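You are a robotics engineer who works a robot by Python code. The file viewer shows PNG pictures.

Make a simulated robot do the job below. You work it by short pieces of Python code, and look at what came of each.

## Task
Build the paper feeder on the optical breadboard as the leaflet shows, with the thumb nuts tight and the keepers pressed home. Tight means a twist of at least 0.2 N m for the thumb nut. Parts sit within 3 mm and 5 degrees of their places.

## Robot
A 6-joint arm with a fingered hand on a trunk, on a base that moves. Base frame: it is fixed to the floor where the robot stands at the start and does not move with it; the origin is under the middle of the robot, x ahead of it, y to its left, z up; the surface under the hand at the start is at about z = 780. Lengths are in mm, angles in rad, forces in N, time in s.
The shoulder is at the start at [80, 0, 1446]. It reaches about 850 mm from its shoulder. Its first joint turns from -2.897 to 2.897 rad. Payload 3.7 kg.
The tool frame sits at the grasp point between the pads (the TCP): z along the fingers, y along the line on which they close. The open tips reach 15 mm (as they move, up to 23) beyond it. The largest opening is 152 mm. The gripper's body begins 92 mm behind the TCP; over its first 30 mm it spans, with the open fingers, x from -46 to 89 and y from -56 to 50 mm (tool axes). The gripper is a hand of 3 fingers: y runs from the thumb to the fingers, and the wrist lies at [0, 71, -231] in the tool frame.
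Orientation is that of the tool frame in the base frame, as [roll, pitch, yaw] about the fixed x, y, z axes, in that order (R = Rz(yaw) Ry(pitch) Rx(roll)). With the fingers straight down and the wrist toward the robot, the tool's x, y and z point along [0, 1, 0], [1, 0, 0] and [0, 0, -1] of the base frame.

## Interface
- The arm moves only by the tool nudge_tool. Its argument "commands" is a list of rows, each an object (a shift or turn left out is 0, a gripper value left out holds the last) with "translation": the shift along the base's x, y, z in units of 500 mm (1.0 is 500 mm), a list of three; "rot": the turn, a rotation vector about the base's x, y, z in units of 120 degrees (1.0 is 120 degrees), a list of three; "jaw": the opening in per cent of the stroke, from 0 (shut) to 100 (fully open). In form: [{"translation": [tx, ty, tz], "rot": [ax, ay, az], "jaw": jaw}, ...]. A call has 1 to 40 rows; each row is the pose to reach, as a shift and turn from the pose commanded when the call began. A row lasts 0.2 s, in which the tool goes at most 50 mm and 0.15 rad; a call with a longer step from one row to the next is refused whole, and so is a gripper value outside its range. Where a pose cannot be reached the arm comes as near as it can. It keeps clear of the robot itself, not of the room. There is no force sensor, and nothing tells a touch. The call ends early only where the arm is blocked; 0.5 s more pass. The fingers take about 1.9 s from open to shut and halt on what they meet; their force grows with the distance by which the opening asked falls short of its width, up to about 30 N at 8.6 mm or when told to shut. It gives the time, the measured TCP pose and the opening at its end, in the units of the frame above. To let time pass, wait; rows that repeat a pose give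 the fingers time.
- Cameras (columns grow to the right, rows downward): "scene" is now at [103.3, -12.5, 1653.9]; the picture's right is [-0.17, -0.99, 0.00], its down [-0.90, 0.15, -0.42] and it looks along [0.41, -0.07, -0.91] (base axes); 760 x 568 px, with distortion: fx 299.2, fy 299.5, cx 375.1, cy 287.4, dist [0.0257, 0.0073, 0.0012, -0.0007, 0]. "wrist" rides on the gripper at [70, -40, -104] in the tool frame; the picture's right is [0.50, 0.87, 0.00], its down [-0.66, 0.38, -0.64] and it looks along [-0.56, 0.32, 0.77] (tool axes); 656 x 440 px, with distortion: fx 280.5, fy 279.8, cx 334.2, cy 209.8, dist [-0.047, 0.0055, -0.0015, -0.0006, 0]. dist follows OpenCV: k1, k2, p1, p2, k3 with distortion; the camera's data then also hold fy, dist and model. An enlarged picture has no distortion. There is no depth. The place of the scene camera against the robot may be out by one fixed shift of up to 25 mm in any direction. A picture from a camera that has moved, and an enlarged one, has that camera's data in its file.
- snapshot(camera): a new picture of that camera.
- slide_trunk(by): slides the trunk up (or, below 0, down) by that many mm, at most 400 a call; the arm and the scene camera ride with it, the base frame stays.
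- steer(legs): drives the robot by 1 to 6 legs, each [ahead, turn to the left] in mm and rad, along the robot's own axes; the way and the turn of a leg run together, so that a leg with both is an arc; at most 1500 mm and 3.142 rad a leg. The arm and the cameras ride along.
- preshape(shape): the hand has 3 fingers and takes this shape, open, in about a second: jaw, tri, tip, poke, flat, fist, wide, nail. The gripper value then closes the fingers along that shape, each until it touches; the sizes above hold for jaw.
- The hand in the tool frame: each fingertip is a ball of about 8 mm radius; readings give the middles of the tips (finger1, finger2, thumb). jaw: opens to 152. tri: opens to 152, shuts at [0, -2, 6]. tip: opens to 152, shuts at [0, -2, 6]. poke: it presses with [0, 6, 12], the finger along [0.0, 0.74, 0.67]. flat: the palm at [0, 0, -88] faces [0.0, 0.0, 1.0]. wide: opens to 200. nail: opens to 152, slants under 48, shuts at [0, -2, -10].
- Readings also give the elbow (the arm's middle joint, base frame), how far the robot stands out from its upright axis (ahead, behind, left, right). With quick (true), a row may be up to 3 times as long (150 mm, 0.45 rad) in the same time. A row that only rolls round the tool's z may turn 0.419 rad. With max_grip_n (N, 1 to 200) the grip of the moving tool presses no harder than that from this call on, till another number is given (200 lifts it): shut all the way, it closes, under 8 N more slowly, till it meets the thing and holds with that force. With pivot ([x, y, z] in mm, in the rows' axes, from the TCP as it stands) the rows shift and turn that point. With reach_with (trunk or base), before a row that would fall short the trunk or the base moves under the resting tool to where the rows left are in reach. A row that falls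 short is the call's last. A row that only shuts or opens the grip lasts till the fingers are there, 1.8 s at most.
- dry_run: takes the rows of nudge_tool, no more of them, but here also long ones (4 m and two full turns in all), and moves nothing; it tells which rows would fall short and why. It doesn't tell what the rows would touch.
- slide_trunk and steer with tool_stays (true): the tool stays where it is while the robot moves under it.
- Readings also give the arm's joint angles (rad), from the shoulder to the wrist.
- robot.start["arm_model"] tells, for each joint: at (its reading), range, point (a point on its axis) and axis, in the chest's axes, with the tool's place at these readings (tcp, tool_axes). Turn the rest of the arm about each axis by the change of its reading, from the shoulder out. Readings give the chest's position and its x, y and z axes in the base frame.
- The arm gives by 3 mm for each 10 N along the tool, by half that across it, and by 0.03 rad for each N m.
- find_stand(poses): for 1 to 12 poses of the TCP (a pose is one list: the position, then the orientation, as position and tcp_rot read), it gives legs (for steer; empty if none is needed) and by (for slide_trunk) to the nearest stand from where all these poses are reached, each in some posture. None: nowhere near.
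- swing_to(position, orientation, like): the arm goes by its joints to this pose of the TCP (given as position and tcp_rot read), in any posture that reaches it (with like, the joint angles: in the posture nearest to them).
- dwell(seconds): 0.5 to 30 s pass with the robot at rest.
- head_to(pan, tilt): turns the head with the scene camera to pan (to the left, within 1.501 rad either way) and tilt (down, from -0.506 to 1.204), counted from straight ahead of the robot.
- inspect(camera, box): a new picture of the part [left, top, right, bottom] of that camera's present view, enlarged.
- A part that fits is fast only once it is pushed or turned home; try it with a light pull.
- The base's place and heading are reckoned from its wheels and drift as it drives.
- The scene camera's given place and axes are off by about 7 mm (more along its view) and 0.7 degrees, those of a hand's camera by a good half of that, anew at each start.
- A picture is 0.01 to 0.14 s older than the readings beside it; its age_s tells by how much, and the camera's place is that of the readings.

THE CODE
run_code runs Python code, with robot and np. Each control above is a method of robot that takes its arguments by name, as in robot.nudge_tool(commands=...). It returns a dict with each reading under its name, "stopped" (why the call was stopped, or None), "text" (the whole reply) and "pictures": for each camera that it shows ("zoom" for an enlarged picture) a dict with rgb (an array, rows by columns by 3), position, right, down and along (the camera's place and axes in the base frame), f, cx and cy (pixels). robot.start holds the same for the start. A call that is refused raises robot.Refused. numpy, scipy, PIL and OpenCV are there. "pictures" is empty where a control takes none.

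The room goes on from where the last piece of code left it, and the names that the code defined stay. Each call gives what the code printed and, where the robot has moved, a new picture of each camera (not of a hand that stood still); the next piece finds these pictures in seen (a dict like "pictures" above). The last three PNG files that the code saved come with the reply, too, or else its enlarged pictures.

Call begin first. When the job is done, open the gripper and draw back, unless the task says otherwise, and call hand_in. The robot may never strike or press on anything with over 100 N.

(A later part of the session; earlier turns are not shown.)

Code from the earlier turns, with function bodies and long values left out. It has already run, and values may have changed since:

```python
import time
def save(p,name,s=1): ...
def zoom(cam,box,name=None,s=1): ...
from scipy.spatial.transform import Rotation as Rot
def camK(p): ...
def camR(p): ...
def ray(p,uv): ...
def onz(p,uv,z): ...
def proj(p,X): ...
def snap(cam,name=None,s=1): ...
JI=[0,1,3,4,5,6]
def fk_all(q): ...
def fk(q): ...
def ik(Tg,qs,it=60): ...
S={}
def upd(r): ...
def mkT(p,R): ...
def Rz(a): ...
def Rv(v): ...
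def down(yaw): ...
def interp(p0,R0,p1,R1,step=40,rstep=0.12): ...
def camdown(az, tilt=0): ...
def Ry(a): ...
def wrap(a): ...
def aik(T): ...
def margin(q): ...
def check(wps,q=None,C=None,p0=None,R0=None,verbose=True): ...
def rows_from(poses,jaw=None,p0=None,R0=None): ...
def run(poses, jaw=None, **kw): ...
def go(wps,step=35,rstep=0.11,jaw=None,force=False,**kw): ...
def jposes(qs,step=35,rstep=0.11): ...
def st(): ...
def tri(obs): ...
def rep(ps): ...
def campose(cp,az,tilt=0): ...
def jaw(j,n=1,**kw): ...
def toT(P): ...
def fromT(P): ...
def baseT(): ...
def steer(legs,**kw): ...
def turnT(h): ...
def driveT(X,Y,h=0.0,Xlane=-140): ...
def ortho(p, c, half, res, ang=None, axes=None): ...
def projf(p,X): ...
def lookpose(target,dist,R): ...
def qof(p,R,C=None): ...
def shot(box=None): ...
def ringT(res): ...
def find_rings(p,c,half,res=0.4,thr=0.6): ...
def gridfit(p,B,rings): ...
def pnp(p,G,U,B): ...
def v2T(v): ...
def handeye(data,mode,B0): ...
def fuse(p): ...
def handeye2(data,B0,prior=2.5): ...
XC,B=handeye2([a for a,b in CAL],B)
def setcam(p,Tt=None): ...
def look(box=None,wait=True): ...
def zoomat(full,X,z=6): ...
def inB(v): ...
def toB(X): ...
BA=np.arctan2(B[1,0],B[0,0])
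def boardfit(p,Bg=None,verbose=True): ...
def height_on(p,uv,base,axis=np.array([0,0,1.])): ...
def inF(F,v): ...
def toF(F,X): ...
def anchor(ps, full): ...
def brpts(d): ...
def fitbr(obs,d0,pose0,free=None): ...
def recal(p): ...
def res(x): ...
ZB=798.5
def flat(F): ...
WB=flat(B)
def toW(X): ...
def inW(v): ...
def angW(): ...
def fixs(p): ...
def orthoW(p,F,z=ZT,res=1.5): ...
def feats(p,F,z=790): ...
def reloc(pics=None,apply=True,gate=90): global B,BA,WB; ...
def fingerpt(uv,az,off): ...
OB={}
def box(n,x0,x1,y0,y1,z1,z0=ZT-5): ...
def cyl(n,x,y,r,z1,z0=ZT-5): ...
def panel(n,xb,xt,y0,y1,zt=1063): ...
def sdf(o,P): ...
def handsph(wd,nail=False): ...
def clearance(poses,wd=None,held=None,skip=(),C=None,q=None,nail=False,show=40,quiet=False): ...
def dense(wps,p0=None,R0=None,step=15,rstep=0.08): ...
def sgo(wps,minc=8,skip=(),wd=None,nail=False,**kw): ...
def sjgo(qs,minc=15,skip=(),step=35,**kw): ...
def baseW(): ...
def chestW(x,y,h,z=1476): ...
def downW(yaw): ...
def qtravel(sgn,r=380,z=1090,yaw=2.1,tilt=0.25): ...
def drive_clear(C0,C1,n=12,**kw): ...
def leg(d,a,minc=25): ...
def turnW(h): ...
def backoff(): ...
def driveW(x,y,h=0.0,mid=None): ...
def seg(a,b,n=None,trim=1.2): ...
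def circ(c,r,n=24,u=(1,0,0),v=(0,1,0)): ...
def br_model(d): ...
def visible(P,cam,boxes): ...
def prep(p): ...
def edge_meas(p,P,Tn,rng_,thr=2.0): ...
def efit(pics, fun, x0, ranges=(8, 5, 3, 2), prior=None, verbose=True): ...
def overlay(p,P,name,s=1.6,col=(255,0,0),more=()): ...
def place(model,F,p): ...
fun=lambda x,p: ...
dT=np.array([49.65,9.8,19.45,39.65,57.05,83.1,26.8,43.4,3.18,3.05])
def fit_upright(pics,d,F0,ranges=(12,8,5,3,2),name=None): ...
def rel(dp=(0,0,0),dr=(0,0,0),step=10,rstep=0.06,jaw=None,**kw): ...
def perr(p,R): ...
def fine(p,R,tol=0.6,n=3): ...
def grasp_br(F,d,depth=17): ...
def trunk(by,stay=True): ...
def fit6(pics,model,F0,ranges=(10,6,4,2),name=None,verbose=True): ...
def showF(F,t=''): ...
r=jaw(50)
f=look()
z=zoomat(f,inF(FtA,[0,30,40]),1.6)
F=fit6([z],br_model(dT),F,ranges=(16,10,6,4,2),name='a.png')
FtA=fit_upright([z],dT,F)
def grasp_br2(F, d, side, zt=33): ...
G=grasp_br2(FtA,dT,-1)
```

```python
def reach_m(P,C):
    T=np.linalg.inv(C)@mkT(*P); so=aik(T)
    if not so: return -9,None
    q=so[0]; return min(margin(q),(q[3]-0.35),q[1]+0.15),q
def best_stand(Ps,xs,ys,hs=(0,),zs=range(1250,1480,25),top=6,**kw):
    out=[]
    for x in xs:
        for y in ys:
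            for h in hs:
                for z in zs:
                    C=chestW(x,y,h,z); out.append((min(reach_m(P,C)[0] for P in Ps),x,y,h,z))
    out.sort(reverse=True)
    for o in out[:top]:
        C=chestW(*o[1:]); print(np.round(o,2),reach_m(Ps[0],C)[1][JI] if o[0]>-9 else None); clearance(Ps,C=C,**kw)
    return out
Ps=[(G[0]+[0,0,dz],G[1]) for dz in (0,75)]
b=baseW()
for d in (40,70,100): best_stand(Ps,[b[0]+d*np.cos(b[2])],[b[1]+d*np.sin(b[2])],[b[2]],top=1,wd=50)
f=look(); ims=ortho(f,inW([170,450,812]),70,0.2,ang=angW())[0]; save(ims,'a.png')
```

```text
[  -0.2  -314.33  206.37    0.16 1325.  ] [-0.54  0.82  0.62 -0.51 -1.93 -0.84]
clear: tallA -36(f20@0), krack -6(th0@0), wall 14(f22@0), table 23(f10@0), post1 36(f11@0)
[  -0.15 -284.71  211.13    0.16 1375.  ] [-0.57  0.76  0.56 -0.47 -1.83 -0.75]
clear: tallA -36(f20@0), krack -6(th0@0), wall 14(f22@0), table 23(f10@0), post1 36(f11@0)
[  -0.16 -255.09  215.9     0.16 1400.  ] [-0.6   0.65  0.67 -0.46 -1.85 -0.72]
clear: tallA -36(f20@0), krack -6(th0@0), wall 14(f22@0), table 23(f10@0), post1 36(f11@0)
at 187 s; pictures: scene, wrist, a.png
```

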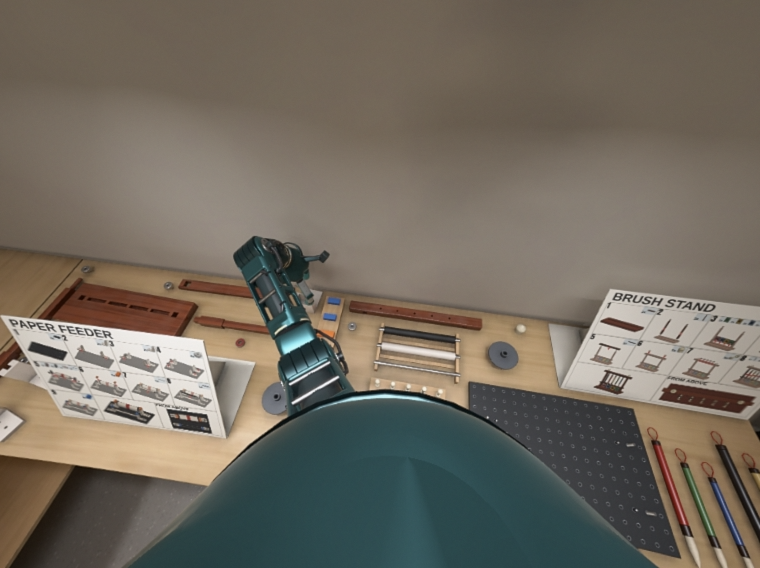

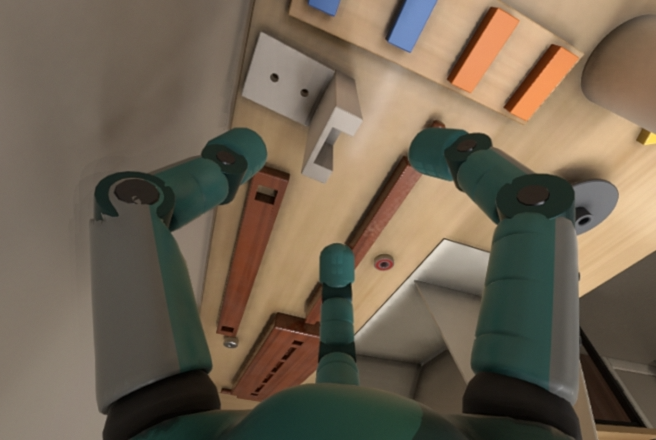

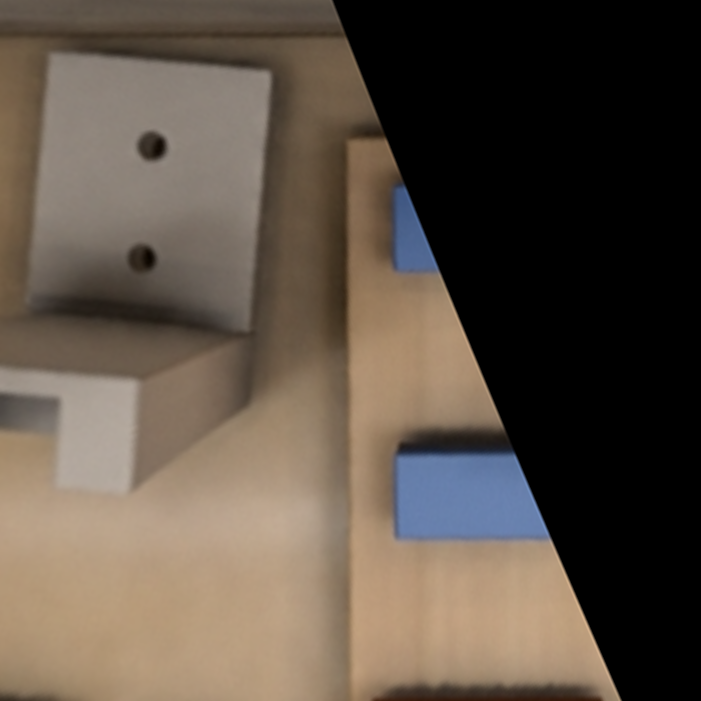

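```python
def grasp_br3(F,d,y0=-1.5,depth=17,tilt=0):
    R=down(np.arctan2(F[1,1],F[0,1])); R=Rv(R[:,0]*tilt)@R
    return inF(F,[0,d[3]-y0,d[5]-depth])-R[:,2]*6,R
G=grasp_br3(FtA,dT,tilt=0.12); print(toW(G[0]),WB[:3,:3].T@G[1][:,2])
jaw(47); check([(G[0]+[0,0,45],G[1]),G]); clearance(dense([(G[0]+[0,0,45],G[1]),G]))
```

```text
[171.1  501.53 852.14] [ 0.12 -0.01 -0.99]
wp [683. -67. 897.] q [-0.55  0.5   1.18 -0.62 -1.13 -2.23] marg 0.74 elbow [ 351. -139. 1124.] wrist [ 592.  -31. 1118.]
wp [683. -67. 852.] q [-0.55  0.52  0.97 -0.68 -0.98 -2.1 ] marg 0.81 elbow [ 356. -136. 1128.] wrist [ 592.  -31. 1073.]
margin 0.74 jump 0.08
clear: tallA -22(th0@4), wall 4(th2@1), krack 26(f10@4)
at 187 s; pictures: scene, wrist
```

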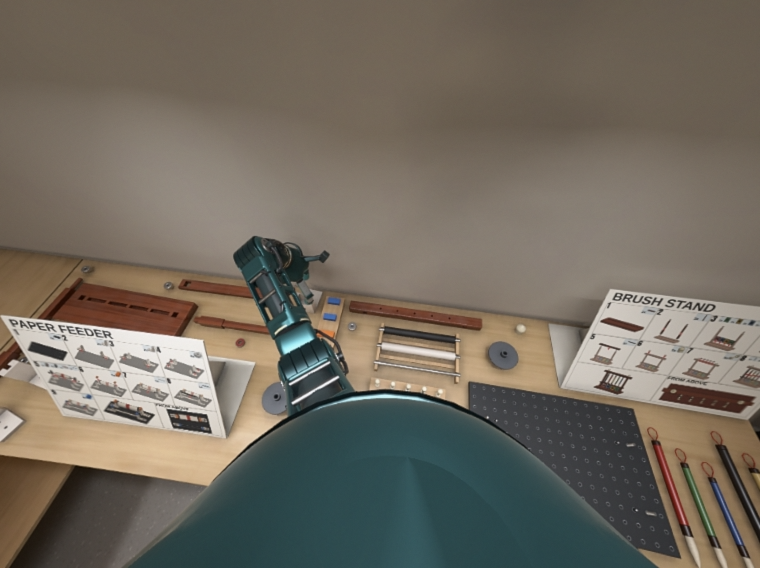

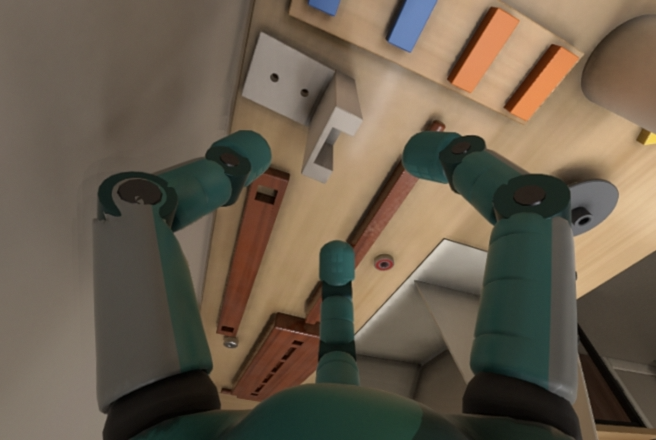

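```python
G=grasp_br3(FtA,dT,tilt=0.16)
sgo([(G[0]+[0,0,40],G[1])],skip=['tallA'],minc=3); f=look(); z=zoomat(f,inF(FtA,[0,30,40]),1.6); FtA=fit_upright([z],dT,FtA); G=grasp_br3(FtA,dT,tilt=0.16)
rel(*perr(*G)); f=fine(*G,n=1)
def tips(): r=upd(robot.dwell(seconds=0.5)); print(r['width'],r['fingertips'])
def track(F,d,name=None,ranges=(12,8,5,3,2)):
    f=look(); z=zoomat(f,inF(F,[0,30,40]),1.6); return fit6([z],br_model(d),F,name=name,ranges=ranges)
F=FtA
for j in (36,30):
    jaw(j,max_grip_n=10); tips(); F=track(F,dT,'a.png'); showF(np.linalg.inv(FtA)@F,'moved')
```

```text
clear: wall 6(th2@2)
efit n 340 inl 321 med 0.27
pose W [212.84 497.52 780.15] yaw 1.4789
fine 1 [0.56 1.34 0.04] [ 6.78  3.91 -4.56]
53.0 [[30.9, 18.1, 6.3], [-30.2, 17.5, 6.7], [-0.7, -35.2, 6.0]]
efit n 109 inl 98 med 0.44
moved pos [-0.94 -0.89  0.1 ] rot mrad [-11.66  -9.39  -3.3 ]
44.3 [[27.2, 16.3, 6.7], [-26.3, 14.5, 6.2], [0.4, -30.6, 7.1]]
efit n 108 inl 95 med 0.39
moved pos [-0.79  0.41 -0.5 ] rot mrad [ 3.05 -9.32  1.64]
at 196 s; pictures: scene, wrist, a.png
```

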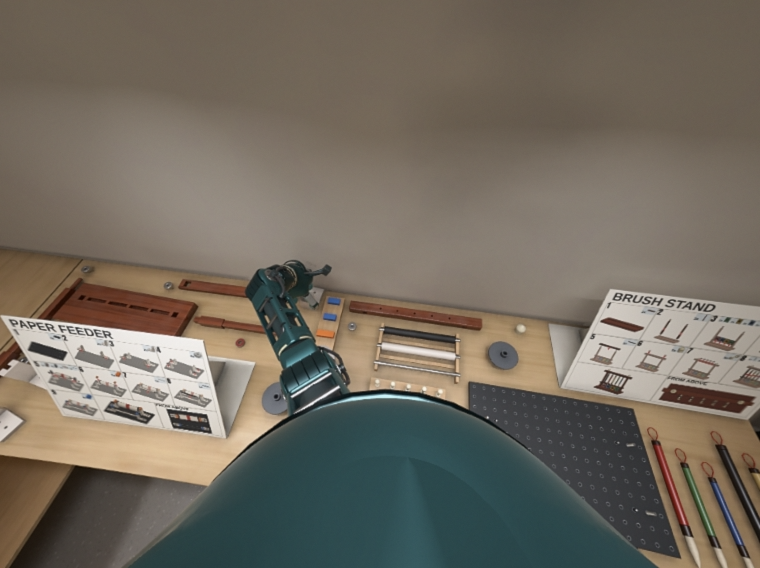

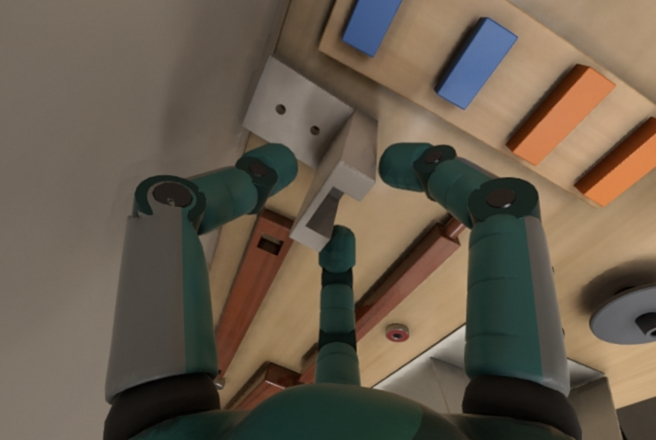

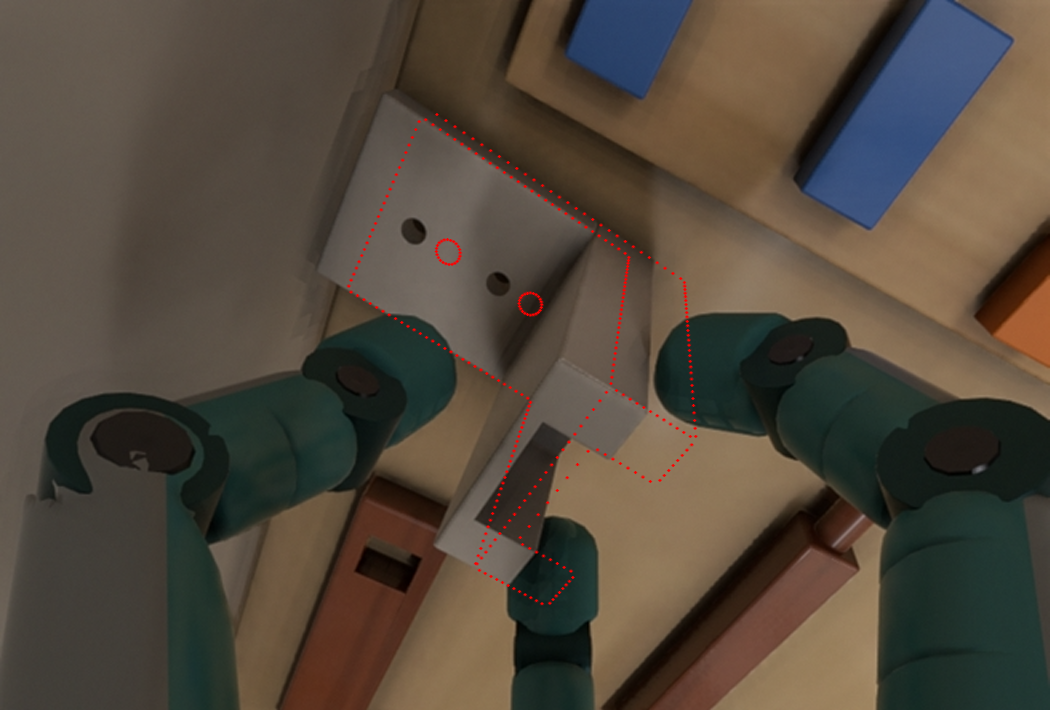

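```python
F=FtA@mkT([0,-9,0],np.eye(3)); f=look(); z=zoomat(f,inF(F,[0,30,40]),1.6); FtA=fit_upright([z],dT,F,ranges=(20,12,8,5,3,2))
def grasp_br4(F,d,zt=30,yo=15):
    R=down(np.arctan2(F[1,1],F[0,1])); return inF(F,[0,d[3]+yo,zt+6]),R
G=grasp_br4(FtA,dT); print(toW(G[0]),toW(S['p'])); P1=(G[0]+[0,0,S['p'][2]-G[0][2]],G[1])
check([P1,G]); clearance(dense([P1,G]))
rel(*perr(*P1),step=5,rstep=0.04); look(); rel(*perr(*G)); f=fine(*G,n=1); z=zoomat(f,inF(FtA,[0,30,40]),1.4); FtA=fit_upright([z],dT,FtA,name='a.png')
```

```text
efit n 318 inl 278 med 0.34
pose W [222.02 496.12 779.05] yaw 1.4784
[167.61 501.16 815.05] [170.8  500.36 852.1 ]
wp [679. -66. 852.] q [-0.52  0.58  0.9  -0.55 -1.01 -2.19] marg 0.81 elbow [ 375. -137. 1141.] wrist [ 613.  -40. 1083.]
wp [679. -66. 815.] q [-0.52  0.65  0.62 -0.64 -0.84 -2.05] marg 0.58 elbow [ 391. -130. 1156.] wrist [ 613.  -40. 1046.]
margin 0.58 jump 0.11
clear: tallA -37(th0@4), wall 5(th2@2), krack 9(f10@5), table 19(f10@5)
fine 1 [-0.1   0.06  0.6 ] [ 1.14 -2.34  2.37]
efit n 285 inl 217 med 0.35
pose W [221.93 495.97 779.44] yaw 1.4812
at 201 s; pictures: scene, wrist, a.png
```

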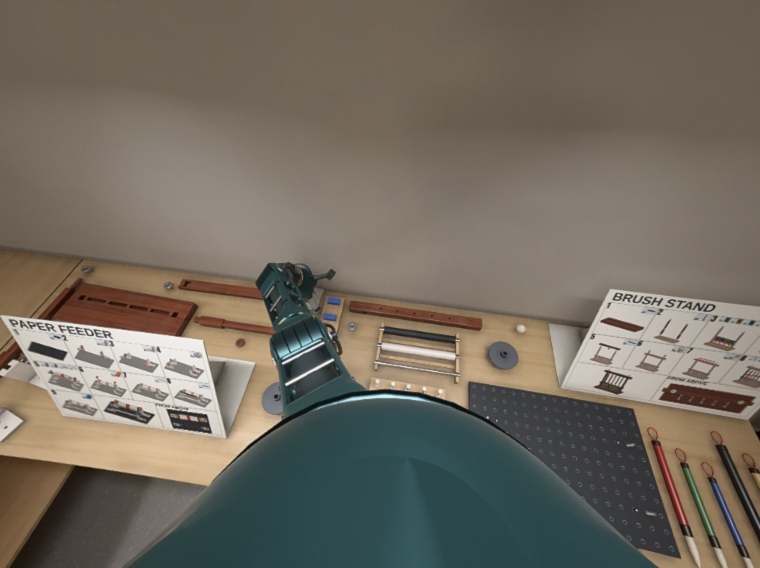

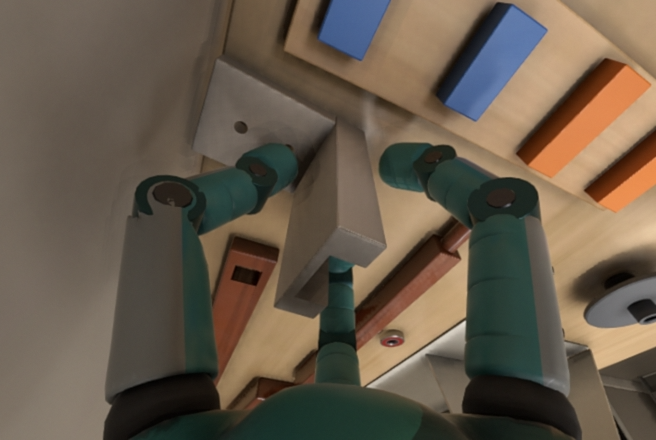

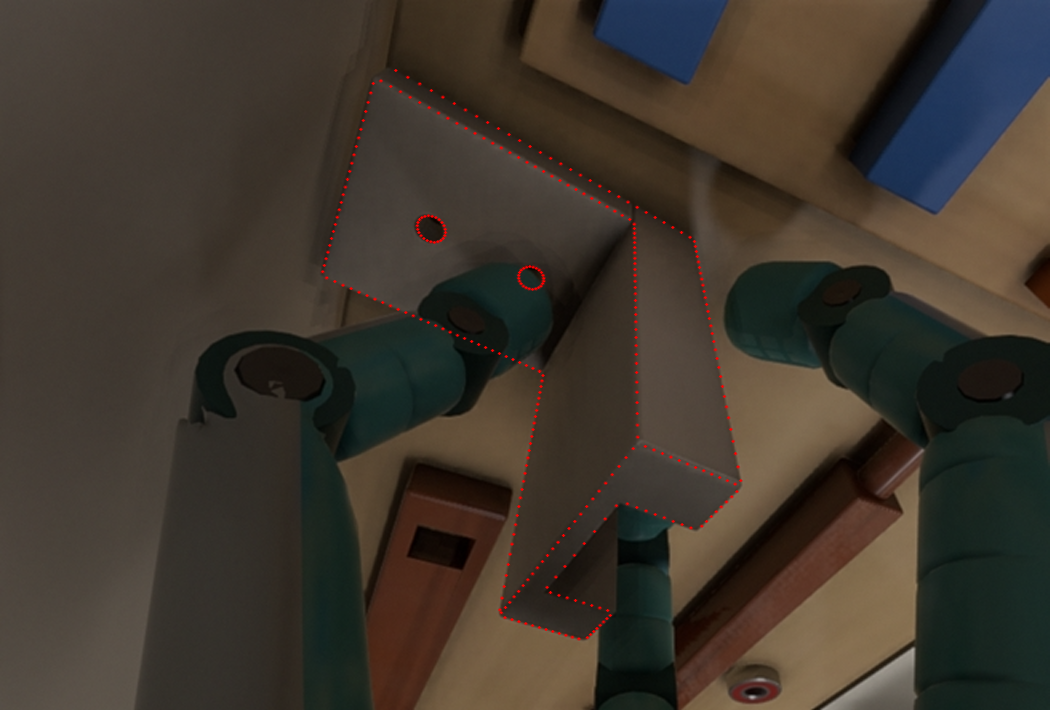

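```python
rel(S['R'][:,1]*5)
F=FtA
for j,N in ((20,10),(0,10),(0,20)):
    jaw(j,max_grip_n=N); tips(); F=track(F,dT,'a.png',ranges=(24,16,10,6,3,2)); showF(np.linalg.inv(FtA)@F,'moved')
```

```text
29.9 [[18.8, 10.2, 6.7], [-20.0, 11.3, 6.2], [0.6, -22.0, 6.5]]
efit n 152 inl 114 med 0.38
moved pos [ 1.39  4.07 -2.23] rot mrad [108.07 -49.35  33.43]
25.9 [[15.3, 7.9, 4.2], [-14.3, 7.7, 4.3], [0.2, -20.8, 6.2]]
efit n 185 inl 126 med 0.47
moved pos [0.19 6.93 0.23] rot mrad [154.99 -56.11  45.83]
26.5 [[11.8, 6.8, 3.3], [-11.5, 6.7, 3.0], [0.2, -20.8, 6.2]]
efit n 200 inl 140 med 0.46
moved pos [-0.03  5.95  1.88] rot mrad [149.49 -40.72  37.11]
at 208 s; pictures: scene, wrist, a.png
```

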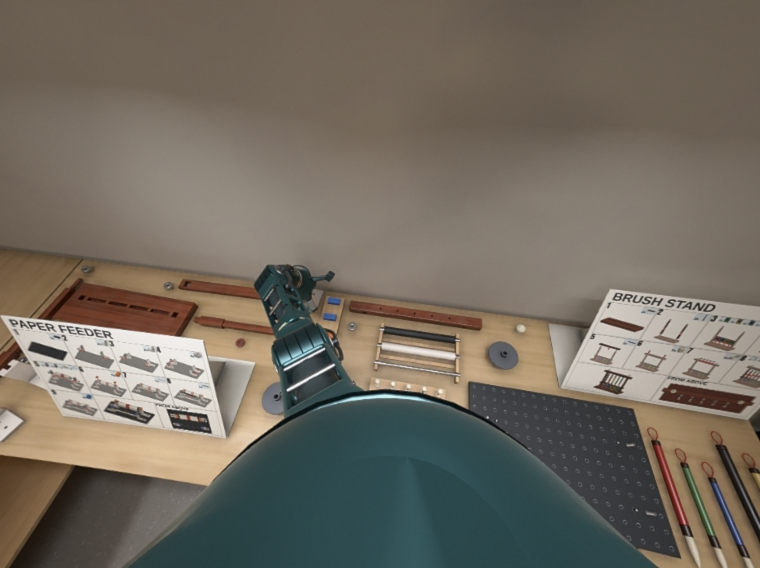

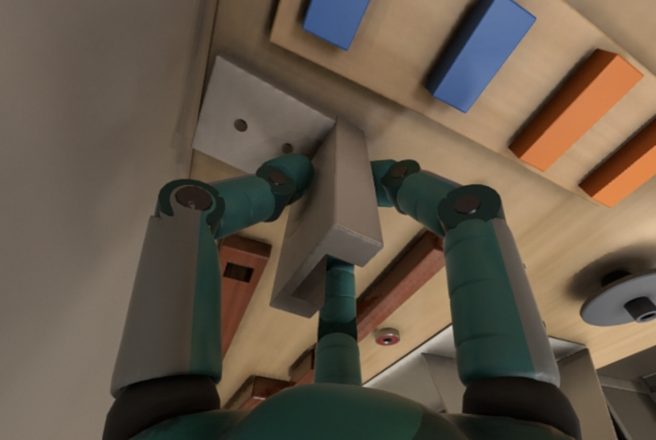

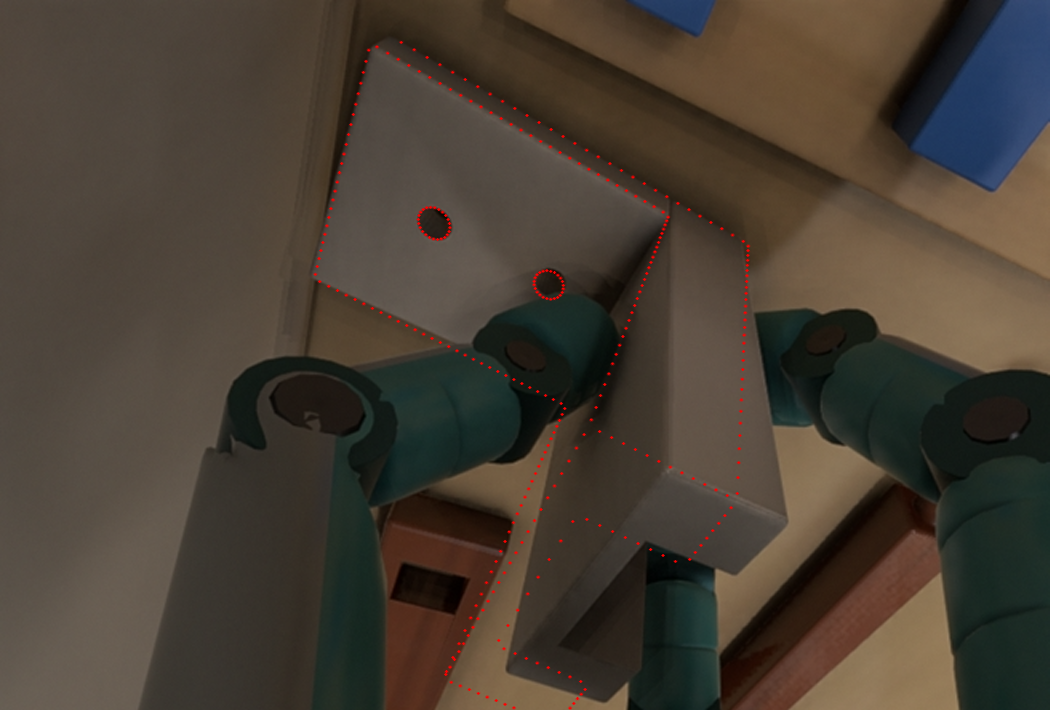

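```python
def score(pics,model,F):
    s=0;n=0
    for p in pics:
        P,Tn,v=place(model,F,p); m,nn,ok=edge_meas(p,P,Tn,2); d=np.abs(((projf(p,P)-m)*nn).sum(1)); s+=np.exp(-d[ok&v]**2/1.0).sum(); n+=v.sum()
    return s,n
def mfit(pics,model,F0,pivot=(0,0,0),sp=(3,3,2),sr=(0.02,0.02,0.03),n=14,name=None,ranges=(14,9,5,3,2)):
    rng=np.random.default_rng(1); best=None; Pv=mkT(pivot,np.eye(3))
    for i in range(n):
        D=mkT(rng.normal(0,1,3)*sp,Rv(rng.normal(0,1,3)*sr)) if i else np.eye(4)
        try: F=fit6(pics,model,F0@Pv@D@np.linalg.inv(Pv),ranges=ranges,verbose=False)
        except Exception as e: continue
        s,m=score(pics,model,F)
        if best is None or s>best[0]: best=(s,m,F)
        if s>0.72*m: break
    print('mfit %.0f/%d tries %d'%(best[0],best[1],i+1))
    if name: P,_,v=place(model,best[2],pics[-1]); overlay(pics[-1],P[v],name)
    return best[2]
def track(F,d,name=None,zf=1.5,**kw):
    f=look(); z=zoomat(f,inF(F,[0,30,40]),zf); return mfit([z],br_model(d),F,pivot=(0,48,30),name=name,**kw)
t0=time.time(); F=track(FtA@mkT([0,4,0],np.eye(3)),dT); showF(np.linalg.inv(FtA)@F,'moved'); print(time.time()-t0)
IH=np.linalg.inv(S['Tt'])@F; showF(IH,'in hand')
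rel([0,0,12],step=4); rel(S['R'][:,1]*20+[0,0,15]); tips(); f=look(); F=track(S['Tt']@IH,dT,'a.png'); IH2=np.linalg.inv(S['Tt'])@F; showF(np.linalg.inv(IH)@IH2,'slip'); IH=IH2; print('z axis',F[:3,2])
```

```text
mfit 204/342 tries 14
moved pos [-0.43  5.11  0.64] rot mrad [11.71 -3.63 -7.04]
7.232380390167236
in hand pos [  0.95 -55.16  34.84] rot mrad [  -3.02 3136.46  -17.11]
26.9 [[13.6, 6.5, 4.0], [-13.0, 7.0, 3.0], [0.6, -21.2, 4.5]]
mfit 217/342 tries 14
slip pos [-0.03  0.04  0.55] rot mrad [-3.73 -0.56 -0.91]
z axis [ 0.01 -0.01  1.  ]
at 212 s; pictures: scene, wrist, a.png
```

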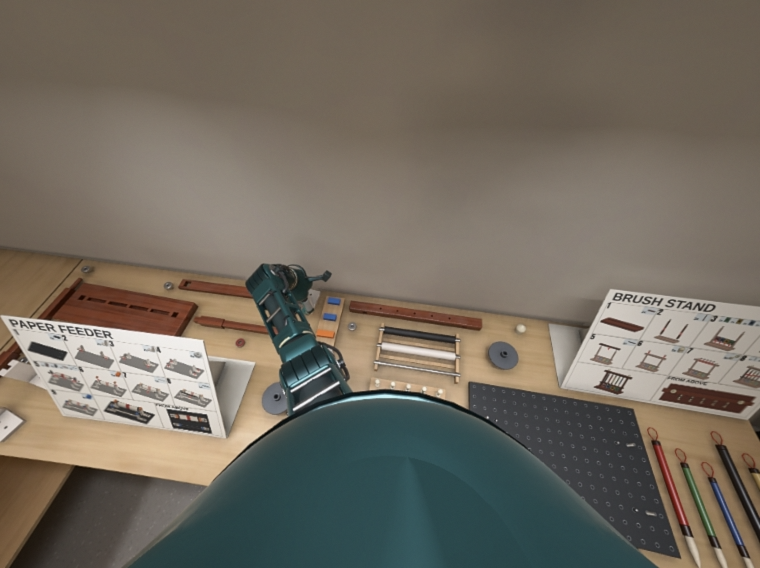

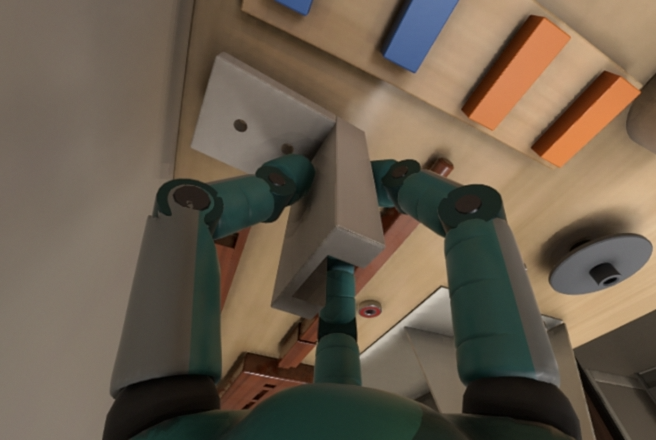

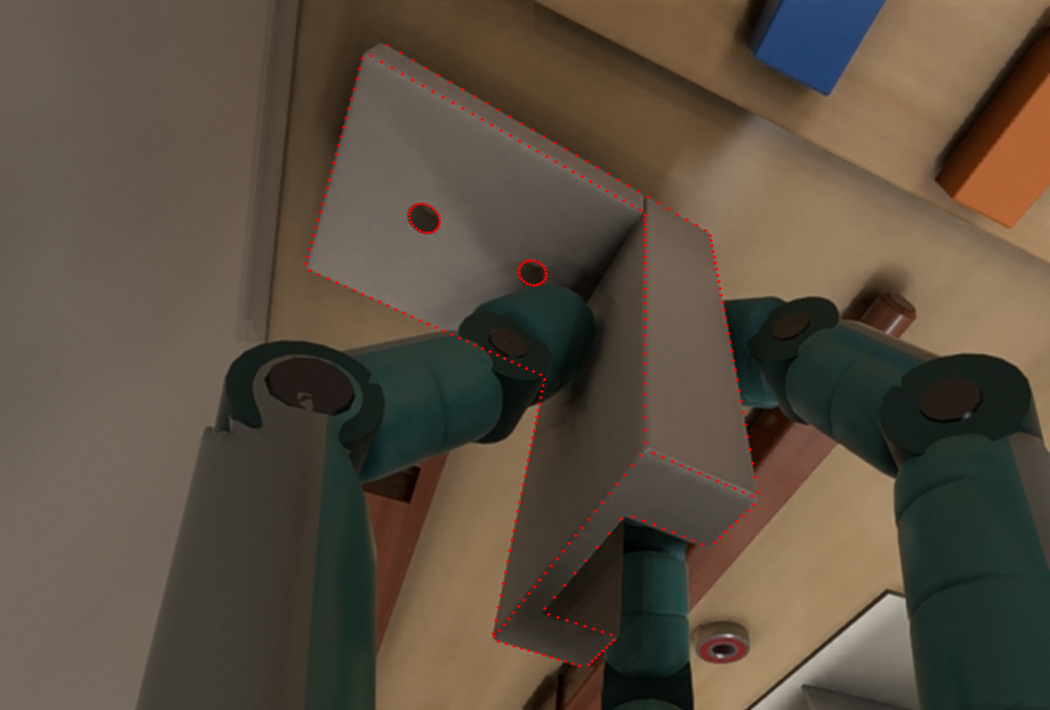

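```python
def held_br(IH,d):
    h=d[0]/2-7; pts=[[sx*h,y,7,9] for sx in (1,-1) for y in (-12,18,50)]+[[sx*h,48,z,11] for sx in (1,-1) for z in (30,d[5]-8)]
    return np.array([list(inF(IH,p[:3]))+[p[3]] for p in pts])
S['held']=held_br(IH,dT); OB.pop('tallA')
def slotF(row,side,Bw=None):
    Bw=B if Bw is None else Bw
    return Bw@(mkT([row,-350,0],np.eye(3)) if side=='R' else mkT([row,-25,0],Rz(np.pi)))
def tcp_for(F,IH): T=F@np.linalg.inv(IH); return T[:3,3],T[:3,:3]
Ft=slotF(-75,'R'); Pp=tcp_for(Ft,IH); print(toW(Pp[0]))
path=[(inW([140,500,960]),downW(3.0)),(inW([110,300,960]),downW(2.6)),(inW([-40,0,940]),downW(1.9)),(Pp[0]+[0,0,70],Pp[1]),Pp]
check(path); clearance(dense(path[:-1]),held=S['held'],show=70)
best_stand([Pp,(Pp[0]+[0,0,60],Pp[1])],[-500,-450,-400],[-300,-200,-100,0],top=4,wd=30)
```

```text
[ -73.98 -294.63  832.39]
wp [652. -59. 960.] q [-0.56  0.52  1.43 -0.51 -1.46 -2.36] marg 0.55 elbow [ 355. -136. 1127.] wrist [ 588.  -30. 1191.]
wp [ 567. -243.  960.] q [-0.21  0.22  1.92 -0.53 -1.65 -2.41] marg 0.36 elbow [ 280. -210. 1080.] wrist [ 519. -191. 1191.]
wp [ 338. -488.  940.] q [ 0.76 -0.06  2.18 -0.39 -1.53 -2.61] marg 0.33 elbow [ 183. -230. 1063.] wrist [ 335. -418. 1171.]
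wp [ 223. -761.  902.] q [ 1.29  0.58  1.1  -0.32 -1.05 -2.64] marg 0.28 elbow [ 205. -431. 1139.] wrist [ 244. -692. 1132.]
wp [ 223. -761.  832.] q [ 1.29  0.64  0.72 -0.42 -0.74 -2.49] marg 0.38 elbow [ 207. -447. 1153.] wrist [ 244. -692. 1062.]
margin 0.28 jump 0.10
clear: wall 19(held@0), krack 20(held@0), table 39(held@0), post1 53(f10@0), bar2 68(held@0), board 68(held@64)
[   0.5 -500.     0.     0.  1400. ] [ 0.57  0.35  1.24 -0.62 -1.23 -2.04]
clear: board 20(f20@0), table 36(f20@0)
[   0.5 -500.     0.     0.  1450. ] [ 0.57  0.39  0.98 -0.68 -1.06 -1.9 ]
clear: board 20(f20@0), table 36(f20@0)
[   0.49 -500.      0.      0.   1425.  ] [ 0.57  0.36  1.13 -0.64 -1.15 -1.98]
clear: board 20(f20@0), table 36(f20@0)
[   0.49 -500.      0.      0.   1375.  ] [ 0.57  0.34  1.35 -0.6  -1.31 -2.1 ]
clear: board 20(f20@0), table 36(f20@0)
at 212 s; pictures: none, as the robot has not moved
```

```python
sgo([(S['p']+[0,0,40],S['R'])]+path[:-1],step=28,rstep=0.09); st(); f=look(); Bw=boardfit(f)
F=track(S['Tt']@IH,dT,'a.png',n=3); IH2=np.linalg.inv(S['Tt'])@F; showF(np.linalg.inv(IH)@IH2,'slip'); IH=IH2
```

```text
clear: wall 19(held@0), krack 19(held@0), table 38(held@0)
p [ 217.2 -757.5  901.4] z [-0.   -0.01 -1.  ] yawY 1.292 w 28.4 q [ 1.3   0.56  1.13 -0.31 -1.04 -2.66] base [  95.   -207.2    -0.13] chest z 1406 t 220.0
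board: n 72 rms 0.07 shift [ 0.88 -1.45 -0.24] rot [0.59 0.06 0.85]
mfit 225/342 tries 3
slip pos [ 0.23  0.01 -0.31] rot mrad [10.54 -6.05  5.3 ]
at 221 s; pictures: scene, wrist, a.png
```

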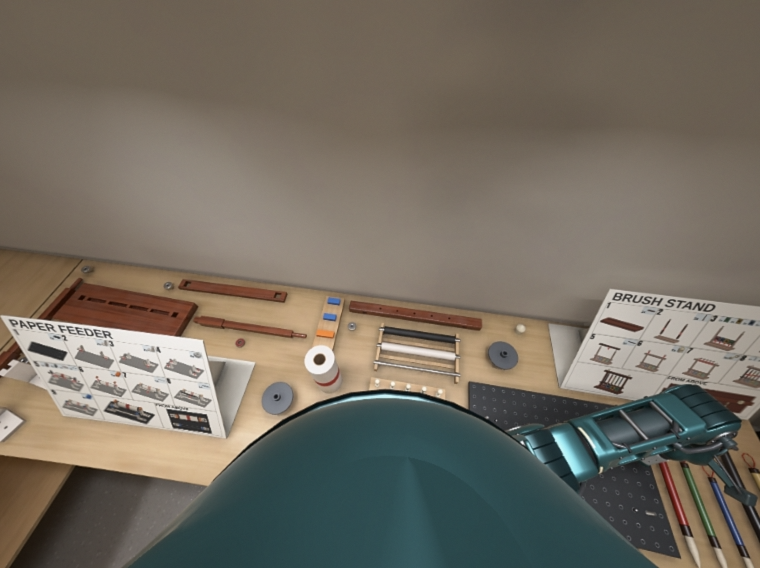

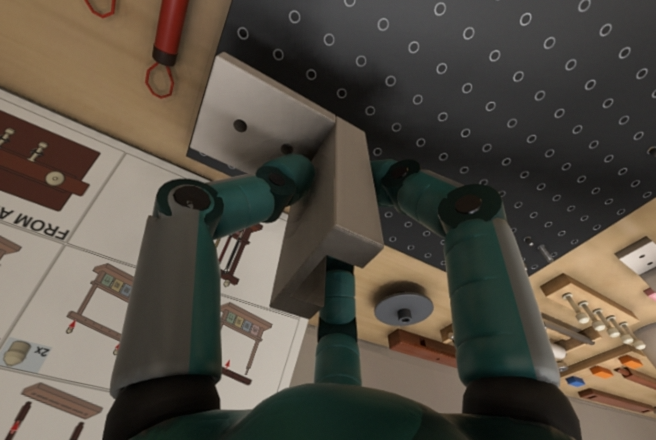

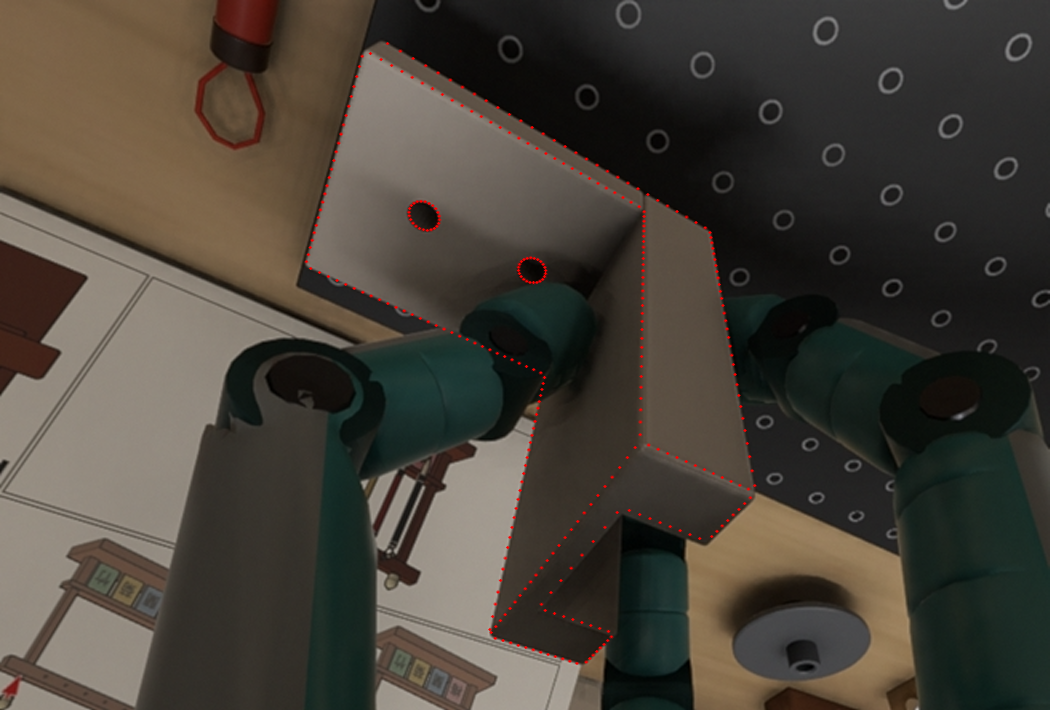

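```python
def setB(Bw):
    global WB,B,BA
    WB=flat(Bw); B=WB.copy(); B[2,3]=ZB; BA=angW()
setB(Bw)
def br_state(d,row,side,name=None):
    global IH
    f=look(); Bw=boardfit(f,verbose=False); F0=S['Tt']@IH; z=zoomat(f,inF(F0,[0,30,40]),1.5)
    m=br_model(d); F=fit6([z],m,F0,ranges=(8,5,3,2),verbose=False); s,n=score([z],m,F)
    if s<0.5*n: F=mfit([z],m,F0,pivot=(0,48,30),n=8)
    if name: P,_,v=place(m,F,z); overlay(z,P[v],name)
    IH=np.linalg.inv(S['Tt'])@F; Ft=slotF(row,side,Bw); E=np.linalg.inv(Ft)@F
    print('stud',E[:3,3],'pin',inF(E,[0,25,0])-[0,25,0],'rot',(Rot.from_matrix(E[:3,:3]).as_rotvec()*1000).round(0),'fit %.0f/%d'%(s,n))
    return F,Ft,E
def br_step(F,Ft,h,gain=1.0,**kw):
    T=Ft@mkT([0,0,h],np.eye(3))@np.linalg.inv(F)@S['Tt']; dp,dr=perr(T[:3,3],T[:3,:3]); rel(dp*gain,dr*gain,**kw); return dp,dr
F,Ft,E=br_state(dT,-75,'R')
for i in range(4):
    print('   cmd',*br_step(F,Ft,27)); F,Ft,E=br_state(dT,-75,'R','a.png')
```

```text
stud [-6.4   2.69 68.69] pin [-6.58  2.68 68.79] rot [  4. -13.   7.] fit 222/342
   cmd [  6.23  -4.46 -41.93] [-0.    0.01 -0.01]
stud [ 2.73 -1.57 27.61] pin [ 2.78 -1.57 27.55] rot [-2.  5. -2.] fit 223/342
   cmd [-2.47  2.27 -0.47] [ 0.   -0.01  0.  ]
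stud [-0.02  0.42 27.61] pin [ 0.02  0.42 27.59] rot [-1.  3. -1.] fit 226/342
   cmd [-0.29 -0.38 -0.55] [ 0. -0.  0.]
stud [ 0.28 -0.04 26.89] pin [ 0.34 -0.04 26.88] rot [-0. -4. -2.] fit 221/342
   cmd [-0.24  0.11  0.12] [0. 0. 0.]
stud [ 0.59  0.78 27.5 ] pin [ 0.43  0.78 27.5 ] rot [-0. -5.  6.] fit 221/342
at 227 s; pictures: scene, wrist, a.png
```

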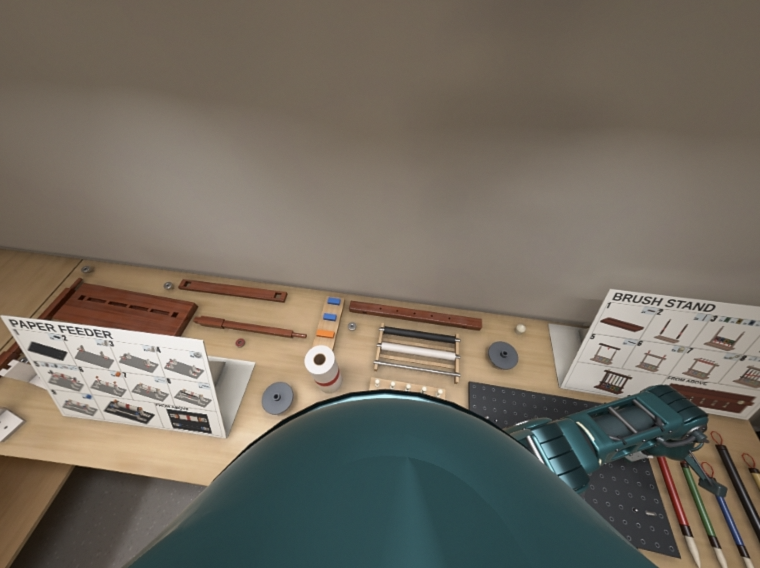

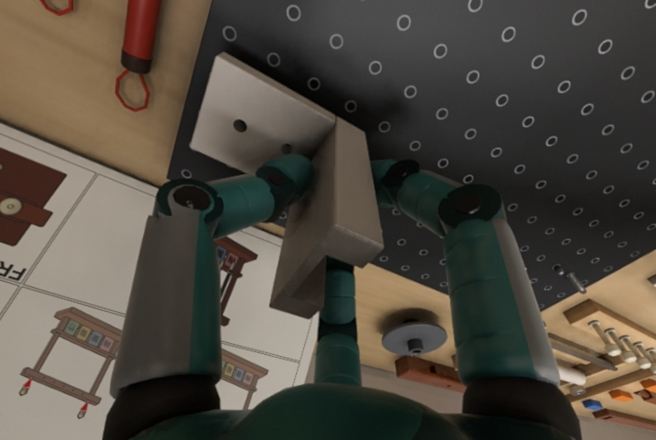

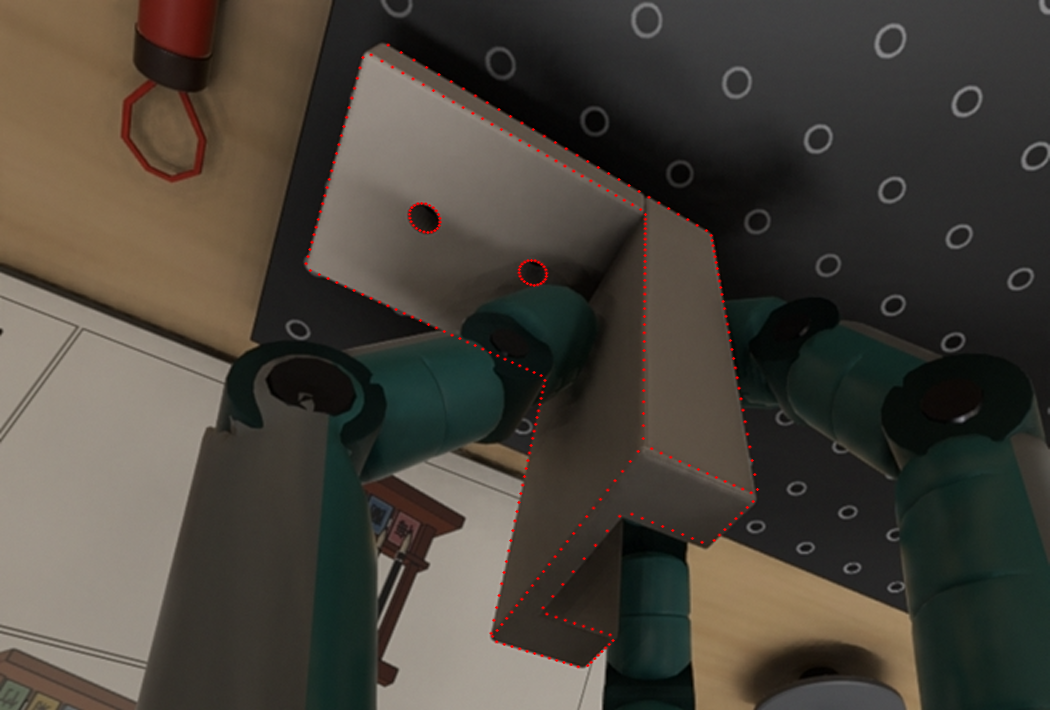

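```python
for h in (23.5,18,12):
    br_step(F,Ft,h,step=2.5); F,Ft,E=br_state(dT,-75,'R','a.png')
    if E[2,3]>h+2 or np.abs(Rot.from_matrix(E[:3,:3]).as_rotvec()).max()>0.04: print('caught'); break
```

```text
stud [-1.09  0.44 23.91] pin [-1.02  0.44 23.91] rot [-0.  5. -3.] fit 225/342
stud [ 0.7  -0.45 17.03] pin [ 0.7  -0.45 17.1 ] rot [ 3. -4. -0.] fit 231/342
stud [ 0.59 -0.45 11.23] pin [ 0.64 -0.45 11.25] rot [ 1.  3. -2.] fit 232/342
at 232 s; pictures: scene, wrist, a.png
```

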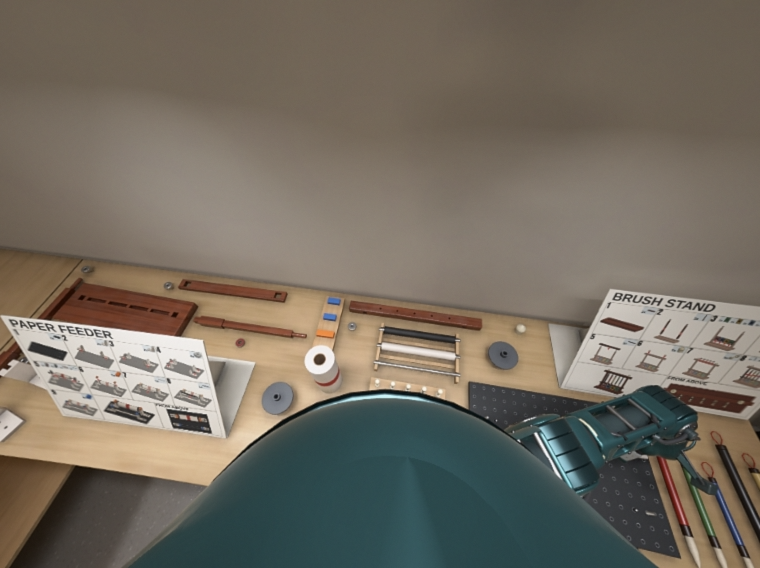

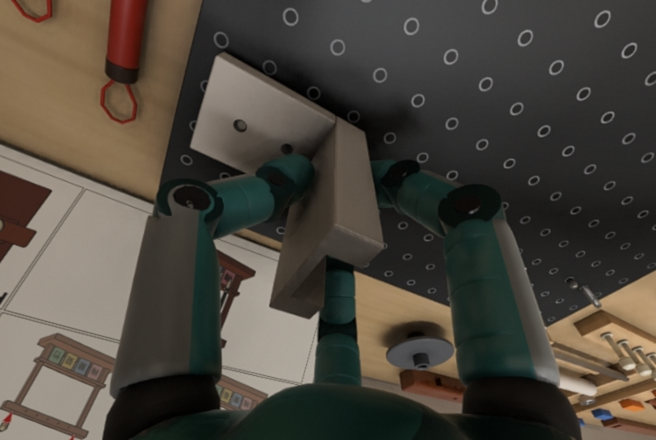

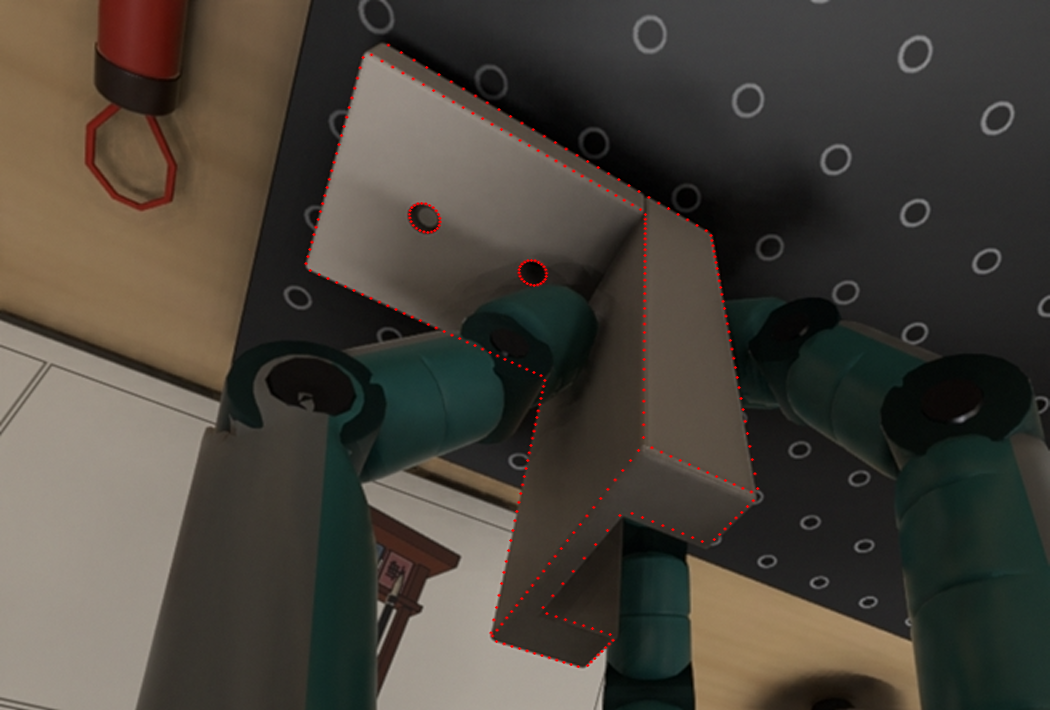

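```python
for h in (5,0,-1.5):
    rel([0,0,h-E[2,3]],step=2.5); F,Ft,E=br_state(dT,-75,'R','a.png')
    if E[2,3]>max(h,0)+2 or np.abs(Rot.from_matrix(E[:3,:3]).as_rotvec()).max()>0.04: print('caught'); break
```

```text
stud [ 0.55 -0.21  6.94] pin [ 0.61 -0.21  6.76] rot [-7.  7. -2.] fit 224/342
stud [-0.09 -0.16 -0.14] pin [-0.03 -0.16 -0.11] rot [ 1. -3. -3.] fit 222/342
stud [-0.13 -0.19 -0.3 ] pin [-0.01 -0.19 -0.3 ] rot [ -0. -10.  -5.] fit 217/342
at 236 s; pictures: scene, wrist, a.png
```

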